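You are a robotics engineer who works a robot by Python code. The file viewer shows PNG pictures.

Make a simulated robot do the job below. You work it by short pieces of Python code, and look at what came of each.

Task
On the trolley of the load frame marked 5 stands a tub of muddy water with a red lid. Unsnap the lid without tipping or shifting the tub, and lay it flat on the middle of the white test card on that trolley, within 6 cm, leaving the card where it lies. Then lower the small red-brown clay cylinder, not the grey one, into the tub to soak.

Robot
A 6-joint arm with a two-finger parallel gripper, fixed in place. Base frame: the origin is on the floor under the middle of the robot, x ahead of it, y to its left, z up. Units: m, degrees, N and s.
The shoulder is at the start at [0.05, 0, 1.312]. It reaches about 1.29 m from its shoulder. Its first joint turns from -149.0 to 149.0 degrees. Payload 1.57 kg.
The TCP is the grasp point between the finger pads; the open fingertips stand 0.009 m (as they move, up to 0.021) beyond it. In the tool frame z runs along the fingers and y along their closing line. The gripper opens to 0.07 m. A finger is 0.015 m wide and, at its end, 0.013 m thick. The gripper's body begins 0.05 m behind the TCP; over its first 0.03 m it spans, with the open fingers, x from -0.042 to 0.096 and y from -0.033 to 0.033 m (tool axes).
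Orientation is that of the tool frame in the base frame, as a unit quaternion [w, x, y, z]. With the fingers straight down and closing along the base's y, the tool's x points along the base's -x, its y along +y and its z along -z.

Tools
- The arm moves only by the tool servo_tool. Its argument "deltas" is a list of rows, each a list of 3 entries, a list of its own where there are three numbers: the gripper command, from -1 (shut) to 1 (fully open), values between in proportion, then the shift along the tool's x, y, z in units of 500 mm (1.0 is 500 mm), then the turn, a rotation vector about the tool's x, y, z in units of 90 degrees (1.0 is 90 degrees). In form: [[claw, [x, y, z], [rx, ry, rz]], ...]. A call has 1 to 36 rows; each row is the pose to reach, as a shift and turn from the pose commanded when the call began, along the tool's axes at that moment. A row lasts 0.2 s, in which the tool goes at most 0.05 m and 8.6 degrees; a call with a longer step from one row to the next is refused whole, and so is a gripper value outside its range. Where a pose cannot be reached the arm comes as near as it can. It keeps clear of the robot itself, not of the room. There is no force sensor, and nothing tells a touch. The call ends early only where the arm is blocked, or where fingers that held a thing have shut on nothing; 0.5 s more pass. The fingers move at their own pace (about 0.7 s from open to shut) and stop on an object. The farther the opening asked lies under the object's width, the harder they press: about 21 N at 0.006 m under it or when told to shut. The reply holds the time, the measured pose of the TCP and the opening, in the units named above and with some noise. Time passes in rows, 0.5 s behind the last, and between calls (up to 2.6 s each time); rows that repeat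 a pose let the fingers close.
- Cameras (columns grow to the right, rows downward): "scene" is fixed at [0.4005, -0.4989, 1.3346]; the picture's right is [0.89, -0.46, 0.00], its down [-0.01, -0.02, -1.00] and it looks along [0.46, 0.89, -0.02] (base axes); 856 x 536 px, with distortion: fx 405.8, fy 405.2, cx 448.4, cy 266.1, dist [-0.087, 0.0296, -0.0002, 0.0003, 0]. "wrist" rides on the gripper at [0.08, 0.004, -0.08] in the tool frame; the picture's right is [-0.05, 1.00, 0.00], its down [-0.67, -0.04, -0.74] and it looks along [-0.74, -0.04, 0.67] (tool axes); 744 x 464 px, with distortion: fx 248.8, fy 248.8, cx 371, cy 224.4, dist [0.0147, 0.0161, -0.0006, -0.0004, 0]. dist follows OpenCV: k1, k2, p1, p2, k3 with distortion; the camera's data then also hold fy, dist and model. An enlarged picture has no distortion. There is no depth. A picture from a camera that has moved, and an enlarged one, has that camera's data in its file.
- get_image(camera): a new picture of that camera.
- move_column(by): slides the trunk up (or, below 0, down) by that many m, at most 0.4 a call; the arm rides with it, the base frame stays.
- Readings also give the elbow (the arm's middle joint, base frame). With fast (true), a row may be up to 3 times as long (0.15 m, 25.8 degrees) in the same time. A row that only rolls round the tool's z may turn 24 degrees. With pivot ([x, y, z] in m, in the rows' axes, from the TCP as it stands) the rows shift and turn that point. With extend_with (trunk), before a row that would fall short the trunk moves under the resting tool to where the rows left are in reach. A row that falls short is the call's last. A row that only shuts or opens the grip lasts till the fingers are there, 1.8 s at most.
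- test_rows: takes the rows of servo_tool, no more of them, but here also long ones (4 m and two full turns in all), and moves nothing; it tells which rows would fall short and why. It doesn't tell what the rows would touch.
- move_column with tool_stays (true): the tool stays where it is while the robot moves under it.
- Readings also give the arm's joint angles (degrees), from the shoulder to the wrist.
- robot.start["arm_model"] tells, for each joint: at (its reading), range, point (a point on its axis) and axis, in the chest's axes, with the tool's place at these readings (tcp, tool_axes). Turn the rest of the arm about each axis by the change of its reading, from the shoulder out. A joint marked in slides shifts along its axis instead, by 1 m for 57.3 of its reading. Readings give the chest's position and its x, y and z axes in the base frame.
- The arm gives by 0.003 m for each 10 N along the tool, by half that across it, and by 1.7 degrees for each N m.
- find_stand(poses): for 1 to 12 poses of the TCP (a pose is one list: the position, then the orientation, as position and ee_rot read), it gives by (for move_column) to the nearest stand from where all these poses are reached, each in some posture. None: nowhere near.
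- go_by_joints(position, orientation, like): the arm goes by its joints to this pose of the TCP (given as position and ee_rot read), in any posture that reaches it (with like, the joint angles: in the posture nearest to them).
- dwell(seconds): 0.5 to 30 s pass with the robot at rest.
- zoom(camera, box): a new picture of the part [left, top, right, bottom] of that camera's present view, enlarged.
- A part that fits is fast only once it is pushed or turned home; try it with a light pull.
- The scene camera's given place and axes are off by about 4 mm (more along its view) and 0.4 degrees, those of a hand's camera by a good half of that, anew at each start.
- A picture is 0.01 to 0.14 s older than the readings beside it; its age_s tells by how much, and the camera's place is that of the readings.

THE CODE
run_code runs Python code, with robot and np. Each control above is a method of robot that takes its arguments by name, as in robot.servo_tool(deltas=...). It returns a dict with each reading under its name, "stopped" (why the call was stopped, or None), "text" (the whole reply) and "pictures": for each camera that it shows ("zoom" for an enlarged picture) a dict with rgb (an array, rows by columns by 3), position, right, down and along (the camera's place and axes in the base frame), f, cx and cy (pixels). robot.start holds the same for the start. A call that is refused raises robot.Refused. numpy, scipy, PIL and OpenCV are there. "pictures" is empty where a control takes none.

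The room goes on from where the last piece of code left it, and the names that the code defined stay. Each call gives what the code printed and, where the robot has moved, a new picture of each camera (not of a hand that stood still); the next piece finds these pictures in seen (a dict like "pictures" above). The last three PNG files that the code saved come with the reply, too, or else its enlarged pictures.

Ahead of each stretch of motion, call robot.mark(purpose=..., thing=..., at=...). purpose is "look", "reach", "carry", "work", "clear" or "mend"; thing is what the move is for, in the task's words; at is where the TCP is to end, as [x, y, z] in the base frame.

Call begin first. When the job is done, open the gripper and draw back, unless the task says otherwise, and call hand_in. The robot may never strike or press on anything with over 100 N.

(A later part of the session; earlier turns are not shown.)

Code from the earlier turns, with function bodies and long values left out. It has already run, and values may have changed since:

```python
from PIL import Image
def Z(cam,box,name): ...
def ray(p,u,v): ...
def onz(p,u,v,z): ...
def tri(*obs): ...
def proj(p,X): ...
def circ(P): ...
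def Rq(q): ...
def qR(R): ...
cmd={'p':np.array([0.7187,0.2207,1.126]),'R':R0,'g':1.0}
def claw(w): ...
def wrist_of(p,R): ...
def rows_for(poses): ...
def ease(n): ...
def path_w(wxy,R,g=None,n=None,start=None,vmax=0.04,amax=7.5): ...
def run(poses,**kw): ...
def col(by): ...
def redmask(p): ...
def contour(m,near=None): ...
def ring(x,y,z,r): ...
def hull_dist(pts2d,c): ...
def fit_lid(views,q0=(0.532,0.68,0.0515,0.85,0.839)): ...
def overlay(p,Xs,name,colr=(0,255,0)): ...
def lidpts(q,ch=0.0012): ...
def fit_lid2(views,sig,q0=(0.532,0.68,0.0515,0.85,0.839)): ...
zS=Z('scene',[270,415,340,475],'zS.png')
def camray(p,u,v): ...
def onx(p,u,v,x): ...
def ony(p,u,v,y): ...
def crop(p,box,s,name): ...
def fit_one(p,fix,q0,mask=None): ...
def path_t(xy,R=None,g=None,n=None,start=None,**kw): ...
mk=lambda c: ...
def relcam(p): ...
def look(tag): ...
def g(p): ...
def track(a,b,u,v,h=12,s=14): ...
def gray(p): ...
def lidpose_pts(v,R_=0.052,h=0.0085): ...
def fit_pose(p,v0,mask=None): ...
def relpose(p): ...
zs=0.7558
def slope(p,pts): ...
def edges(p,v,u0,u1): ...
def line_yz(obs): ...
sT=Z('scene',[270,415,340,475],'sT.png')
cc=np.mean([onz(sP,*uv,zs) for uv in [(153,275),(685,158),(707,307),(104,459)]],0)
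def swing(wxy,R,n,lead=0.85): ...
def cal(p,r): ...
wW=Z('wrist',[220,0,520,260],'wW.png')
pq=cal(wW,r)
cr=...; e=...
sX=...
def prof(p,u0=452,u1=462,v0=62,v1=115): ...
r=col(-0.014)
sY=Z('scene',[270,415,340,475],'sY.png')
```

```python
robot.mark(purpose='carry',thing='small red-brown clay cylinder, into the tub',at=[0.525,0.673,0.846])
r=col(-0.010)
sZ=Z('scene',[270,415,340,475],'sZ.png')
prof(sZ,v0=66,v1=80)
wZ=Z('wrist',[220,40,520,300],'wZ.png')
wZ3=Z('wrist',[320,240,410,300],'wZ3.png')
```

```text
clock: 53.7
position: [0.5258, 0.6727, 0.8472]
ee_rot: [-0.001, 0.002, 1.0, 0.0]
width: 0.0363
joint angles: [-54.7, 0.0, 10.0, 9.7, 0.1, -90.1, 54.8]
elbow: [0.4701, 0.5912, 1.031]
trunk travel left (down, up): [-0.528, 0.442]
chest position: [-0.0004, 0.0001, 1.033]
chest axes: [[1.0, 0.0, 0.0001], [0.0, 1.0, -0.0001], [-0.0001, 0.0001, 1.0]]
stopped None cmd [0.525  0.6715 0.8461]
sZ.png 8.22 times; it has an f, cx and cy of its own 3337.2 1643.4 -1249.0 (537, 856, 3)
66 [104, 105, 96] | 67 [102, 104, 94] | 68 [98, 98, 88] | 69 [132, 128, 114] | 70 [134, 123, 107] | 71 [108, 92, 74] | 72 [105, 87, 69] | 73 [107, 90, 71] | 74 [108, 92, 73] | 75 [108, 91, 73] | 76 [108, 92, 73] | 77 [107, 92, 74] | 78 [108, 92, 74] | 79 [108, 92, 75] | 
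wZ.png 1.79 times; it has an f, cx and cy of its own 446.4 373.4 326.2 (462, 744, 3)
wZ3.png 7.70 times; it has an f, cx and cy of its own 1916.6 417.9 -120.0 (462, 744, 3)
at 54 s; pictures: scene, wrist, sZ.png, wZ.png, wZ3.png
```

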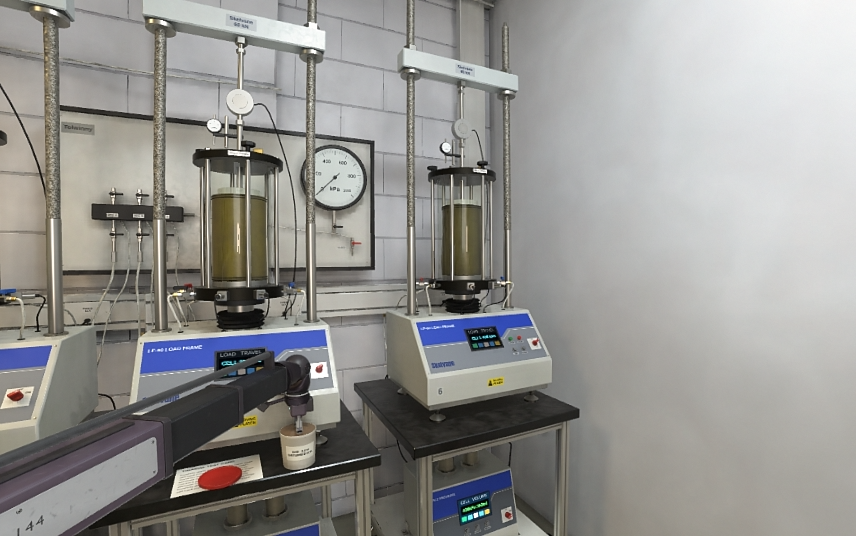

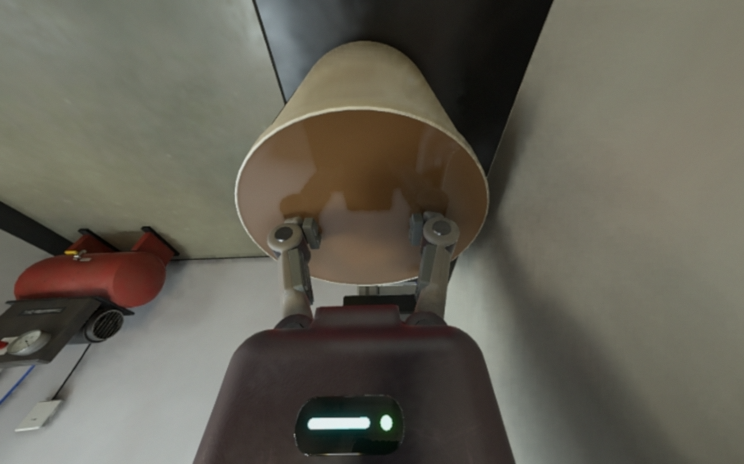

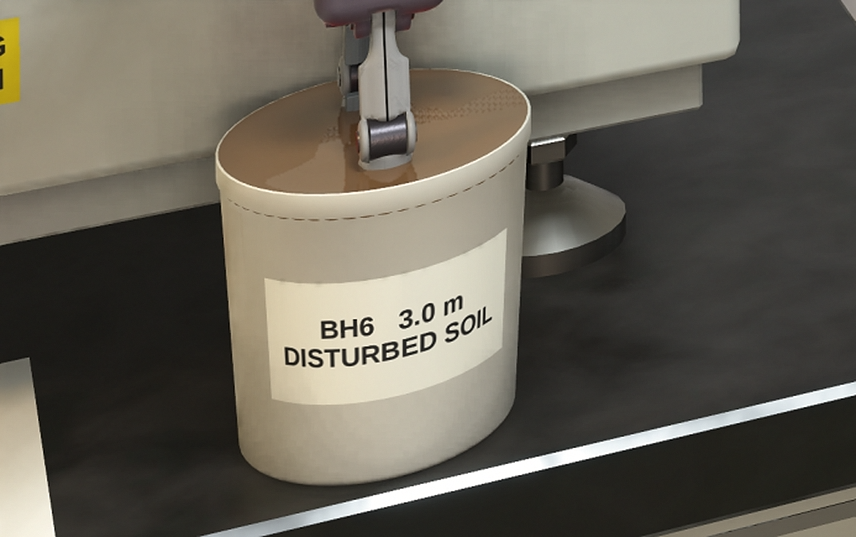

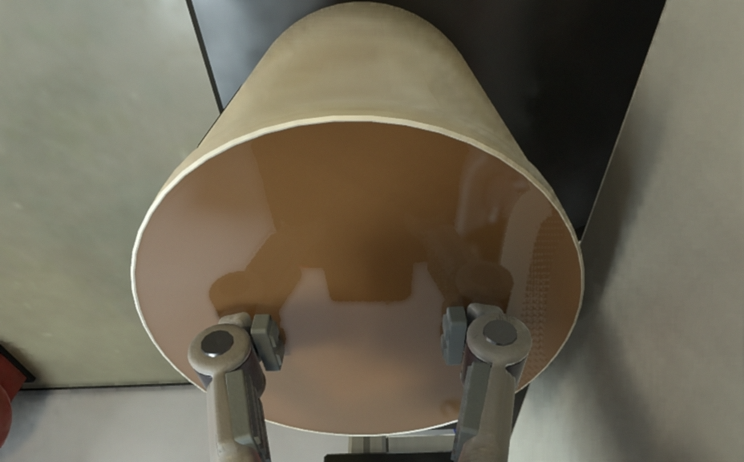

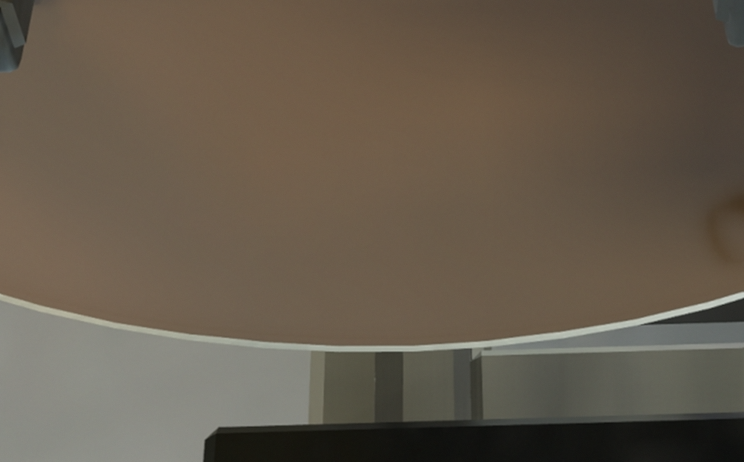

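```python
robot.mark(purpose='clear',thing='small red-brown clay cylinder in the tub',at=[0.525,0.673,0.947])
r=run([(cmd['p'],cmd['R'],claw(w)) for w in (0.0315,0.0315,0.0347,0.0347,0.038,0.045)])
sa=Z('scene',[262,412,345,485],'sa.png')
wa=Z('wrist',[200,0,540,300],'wa.png')
```

```text
clock: 55.2
position: [0.5256, 0.6729, 0.8473]
ee_rot: [-0.001, 0.002, 1.0, 0.0]
width: 0.045
joint angles: [-54.7, 0.0, 10.0, 9.7, 0.1, -90.1, 54.8]
elbow: [0.4701, 0.5912, 1.031]
joints allow a turn about the tool's z of: [110.0, -220.0]
trunk travel left (down, up): [-0.528, 0.442]
chest position: [-0.0004, 0.0001, 1.0331]
chest axes: [[1.0, 0.0, 0.0001], [0.0, 1.0, -0.0001], [-0.0001, 0.0001, 1.0]]
stopped None cmd [0.525  0.6715 0.8461]
sa.png 6.74 times; it has an f, cx and cy of its own 2736.2 1436.7 -1002.2 (537, 856, 3)
wa.png 1.57 times; it has an f, cx and cy of its own 389.6 373.2 343.4 (462, 744, 3)
at 55 s; pictures: scene, wrist, sa.png, wa.png
```

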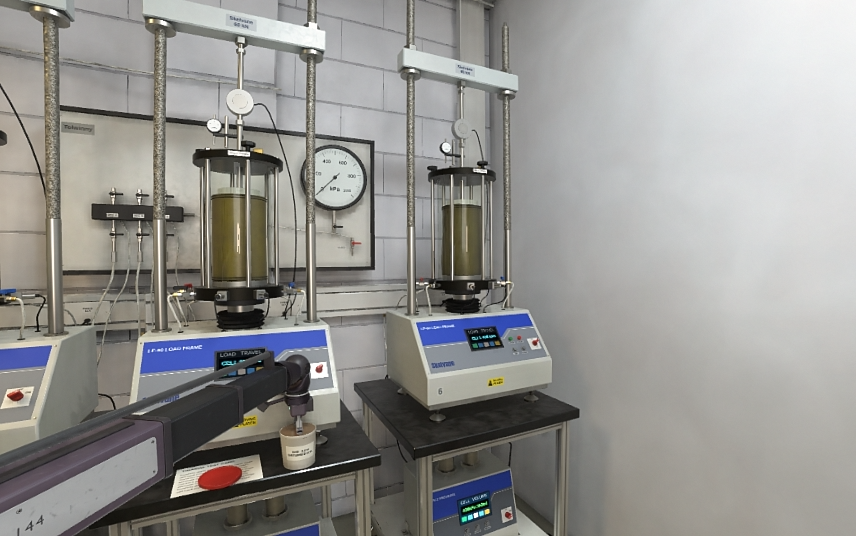

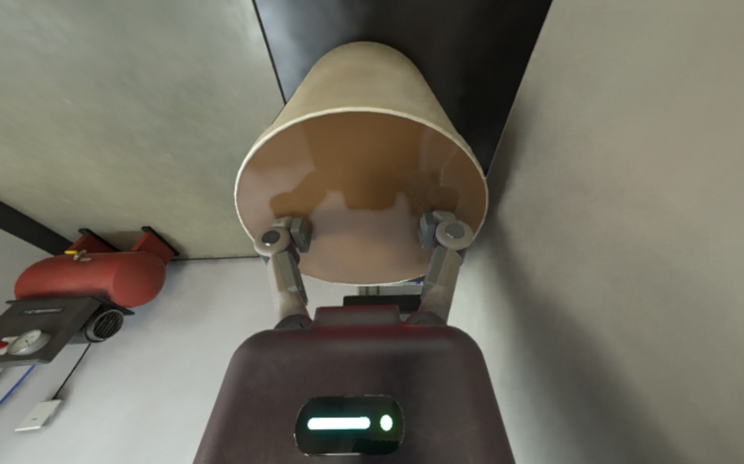

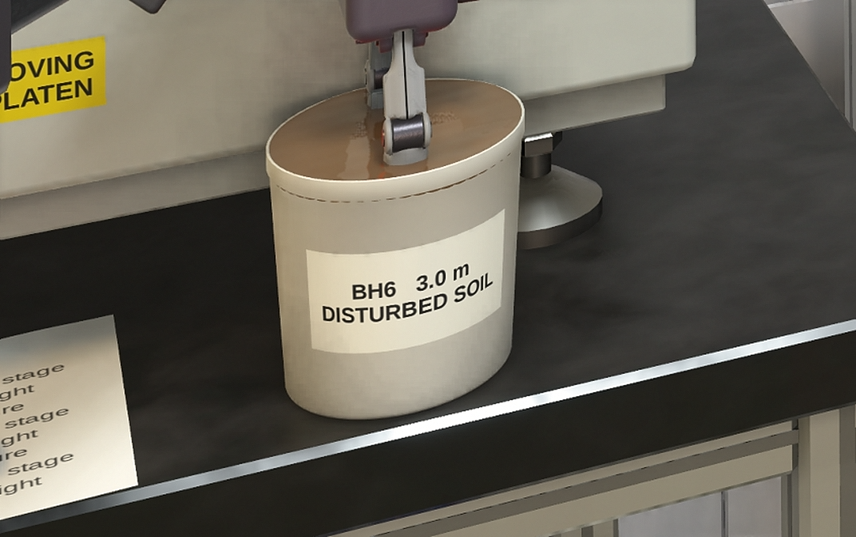

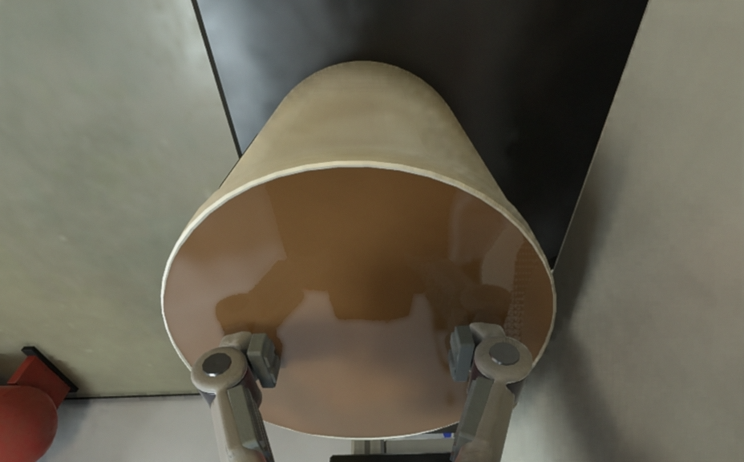

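```python
robot.mark(purpose='clear',thing='tub with the clay cylinder',at=[0.45,0.575,0.937])
r=col(0.09)
wb=Z('wrist',[200,0,540,260],'wb.png')
r=run(path_t([0.45,0.574],g=1.0,vmax=0.03))
sb=Z('scene',[270,415,340,475],'sb.png')
prof(sb,v0=66,v1=82)
sc=Z('scene',[80,400,400,536],'sc.png')
sP2=robot.zoom(camera='scene',box=[160,430,280,510])['pictures']['zoom']
ql,e=fit_one(sP2,[2,3,4],np.array([0.33,0.667,0.052,zs+0.009,zs+0.0005]))
print('lid',ql,e,np.linalg.norm(ql[:2]-cc[:2]))
print('tub label shift px',track(zS,sb,265,279),'card corner',track(zS,sb,31,359))
```

```text
clock: 56.8
position: [0.5251, 0.6724, 0.9371]
ee_rot: [-0.001, 0.002, 1.0, 0.0]
width: 0.045
joint angles: [-54.7, 0.0, 10.0, 9.7, 0.1, -90.1, 54.8]
elbow: [0.4666, 0.5915, 1.124]
trunk travel left (down, up): [-0.618, 0.352]
chest position: [-0.0004, -0.0002, 1.1235]
chest axes: [[1.0, 0.0, 0.0], [0.0, 1.0, -0.0002], [0.0, 0.0002, 1.0]]
stopped None cmd [0.525  0.6715 0.9361]
wb.png 1.81 times; it has an f, cx and cy of its own 450.6 373.3 397.2 (462, 744, 3)
clock: 59.0
position: [0.4511, 0.575, 0.9366]
ee_rot: [0.0, 0.001, 1.0, 0.001]
width: 0.0684
joint angles: [-55.1, 0.0, 6.5, 6.2, 0.1, -89.9, 55.1]
elbow: [0.3936, 0.4935, 1.1278]
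joints allow a turn about the tool's z of: [0.0, 0.0]
trunk travel left (down, up): [-0.618, 0.352]
chest position: [-0.0005, -0.0003, 1.1235]
chest axes: [[1.0, 0.0, 0.0001], [0.0, 1.0, -0.0001], [-0.0001, 0.0001, 1.0]]
stopped None cmd [0.45   0.574  0.9361]
sb.png 8.22 times; it has an f, cx and cy of its own 3337.2 1643.4 -1249.0 (537, 856, 3)
66 [121, 123, 113] | 67 [118, 120, 110] | 68 [106, 106, 95] | 69 [162, 160, 146] | 70 [234, 229, 211] | 71 [234, 228, 206] | 72 [188, 176, 153] | 73 [188, 175, 151] | 74 [192, 179, 155] | 75 [203, 189, 164] | 76 [189, 171, 144] | 77 [154, 130, 102] | 78 [150, 124, 93] | 79 [154, 128, 96] | 80 [155, 129, 98] | 81 [153, 127, 96] | 
sc.png 2.48 times; it has an f, cx and cy of its own 1006.4 977.3 -214.4 (537, 856, 3)
lid [0.3311 0.6656 0.052  0.7648 0.7563] 0.8124119435467225 0.027104181418099997
tub label shift px (0.75, -1.5, 0.984) card corner (0.125, -0.375, 0.998)
at 59 s; pictures: scene, wrist, wb.png, sb.png, sc.png
```

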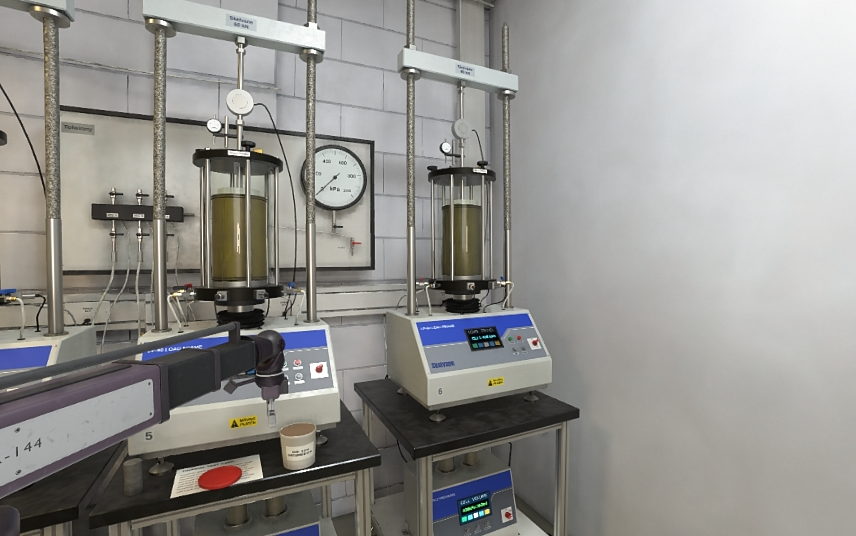

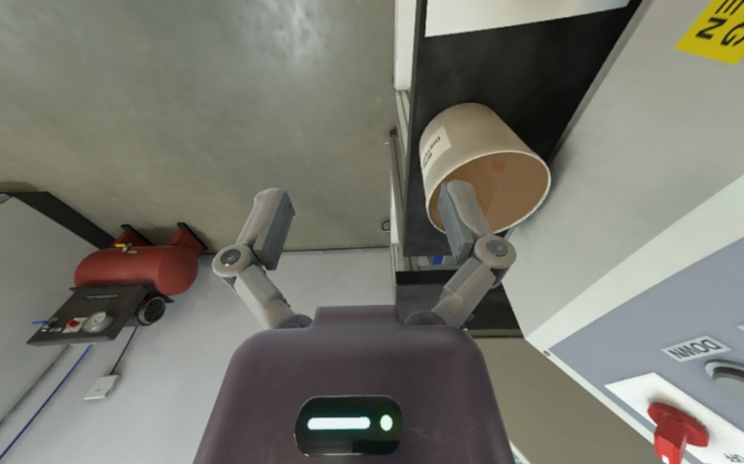

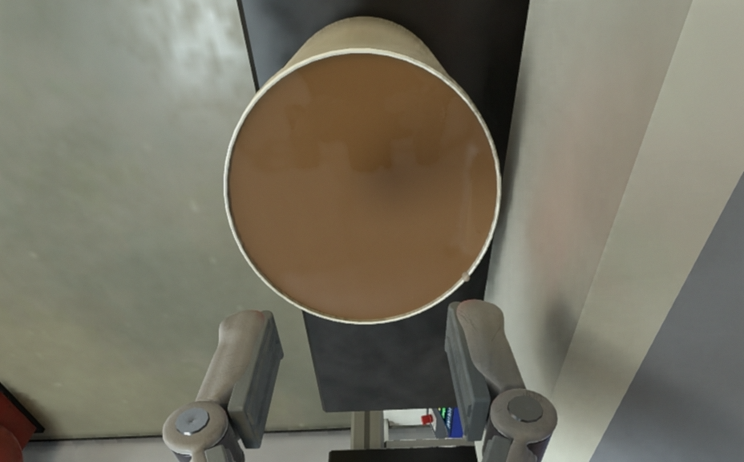

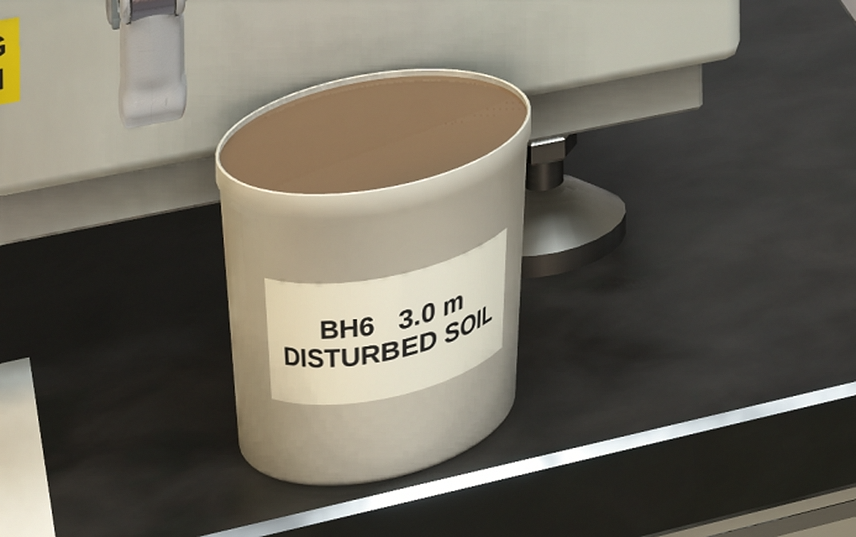

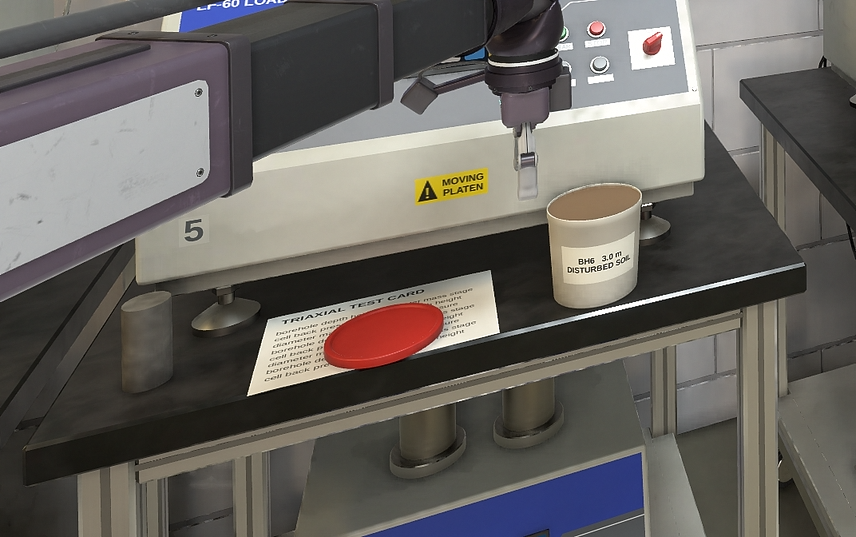

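```python
wc=Z('wrist',[395,60,580,280],'wc.png');Image.fromarray(g(wc)).save('wc.png')
Image.fromarray(g(wb)[210:350,400:540]).resize((840,840),Image.BICUBIC).save('c1.png')
sd=Z('scene',[255,400,395,490],'sd.png');Image.fromarray(g(sd)).save('sd.png')
```

```text
wc.png 2.12 times; it has an f, cx and cy of its own 526.4 129.5 344.0 (462, 744, 3)
sd.png 5.46 times; it has an f, cx and cy of its own 2216.7 1126.4 -741.0 (537, 856, 3)
at 59 s; pictures: wc.png, c1.png, sd.png
```

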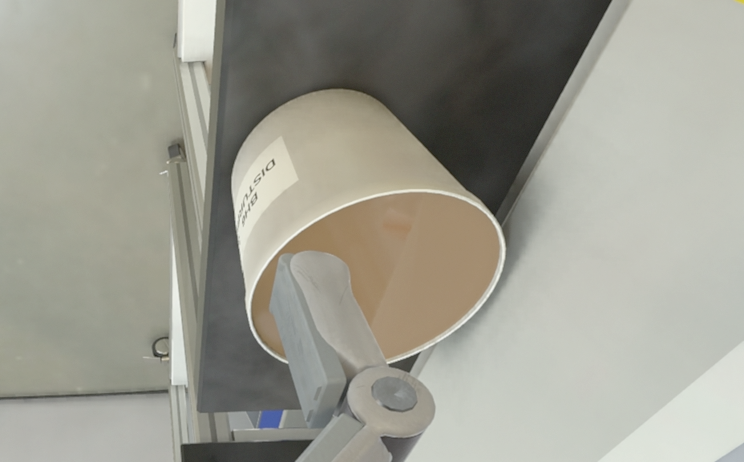

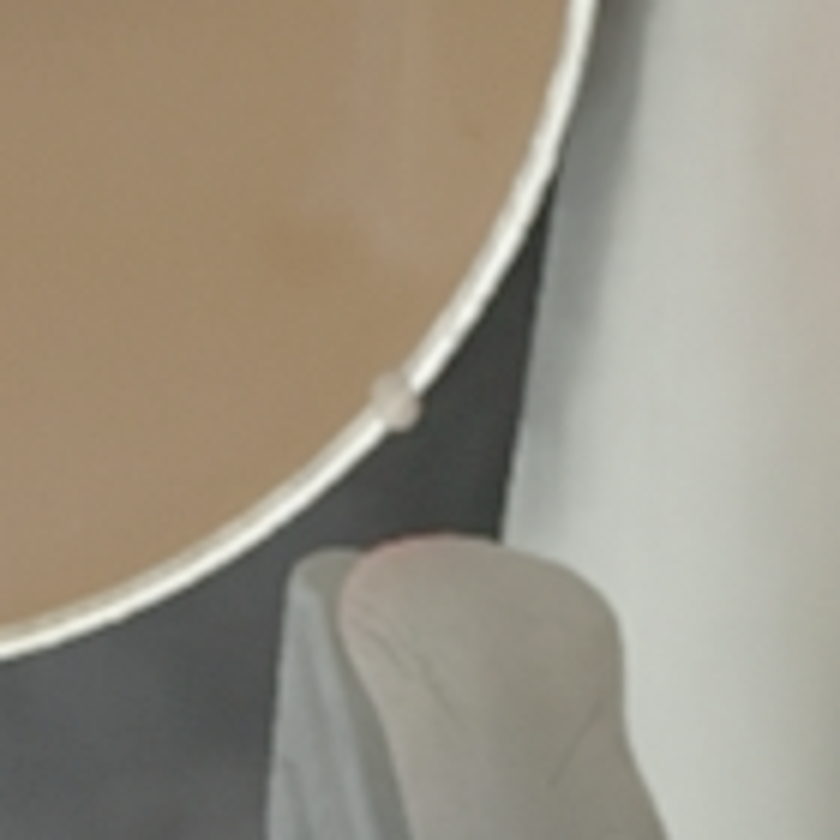

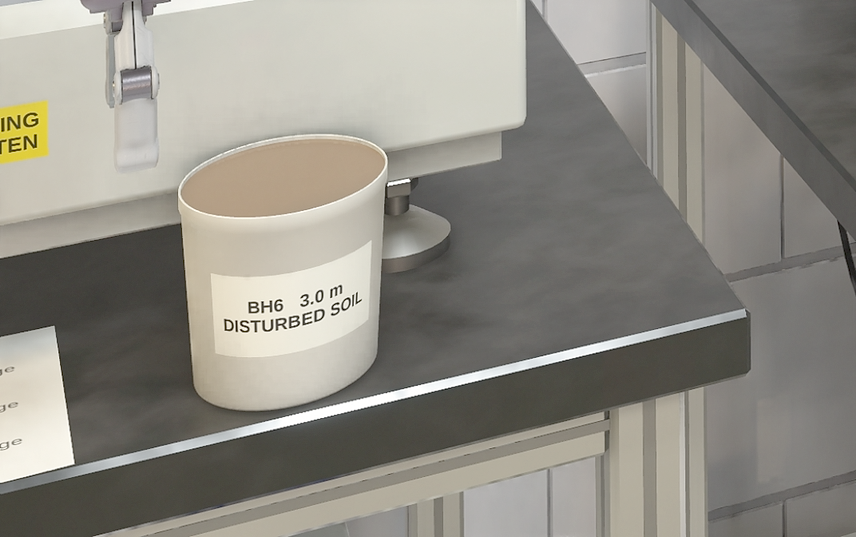

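Request:
hand_in()

```text
Handed in.
```

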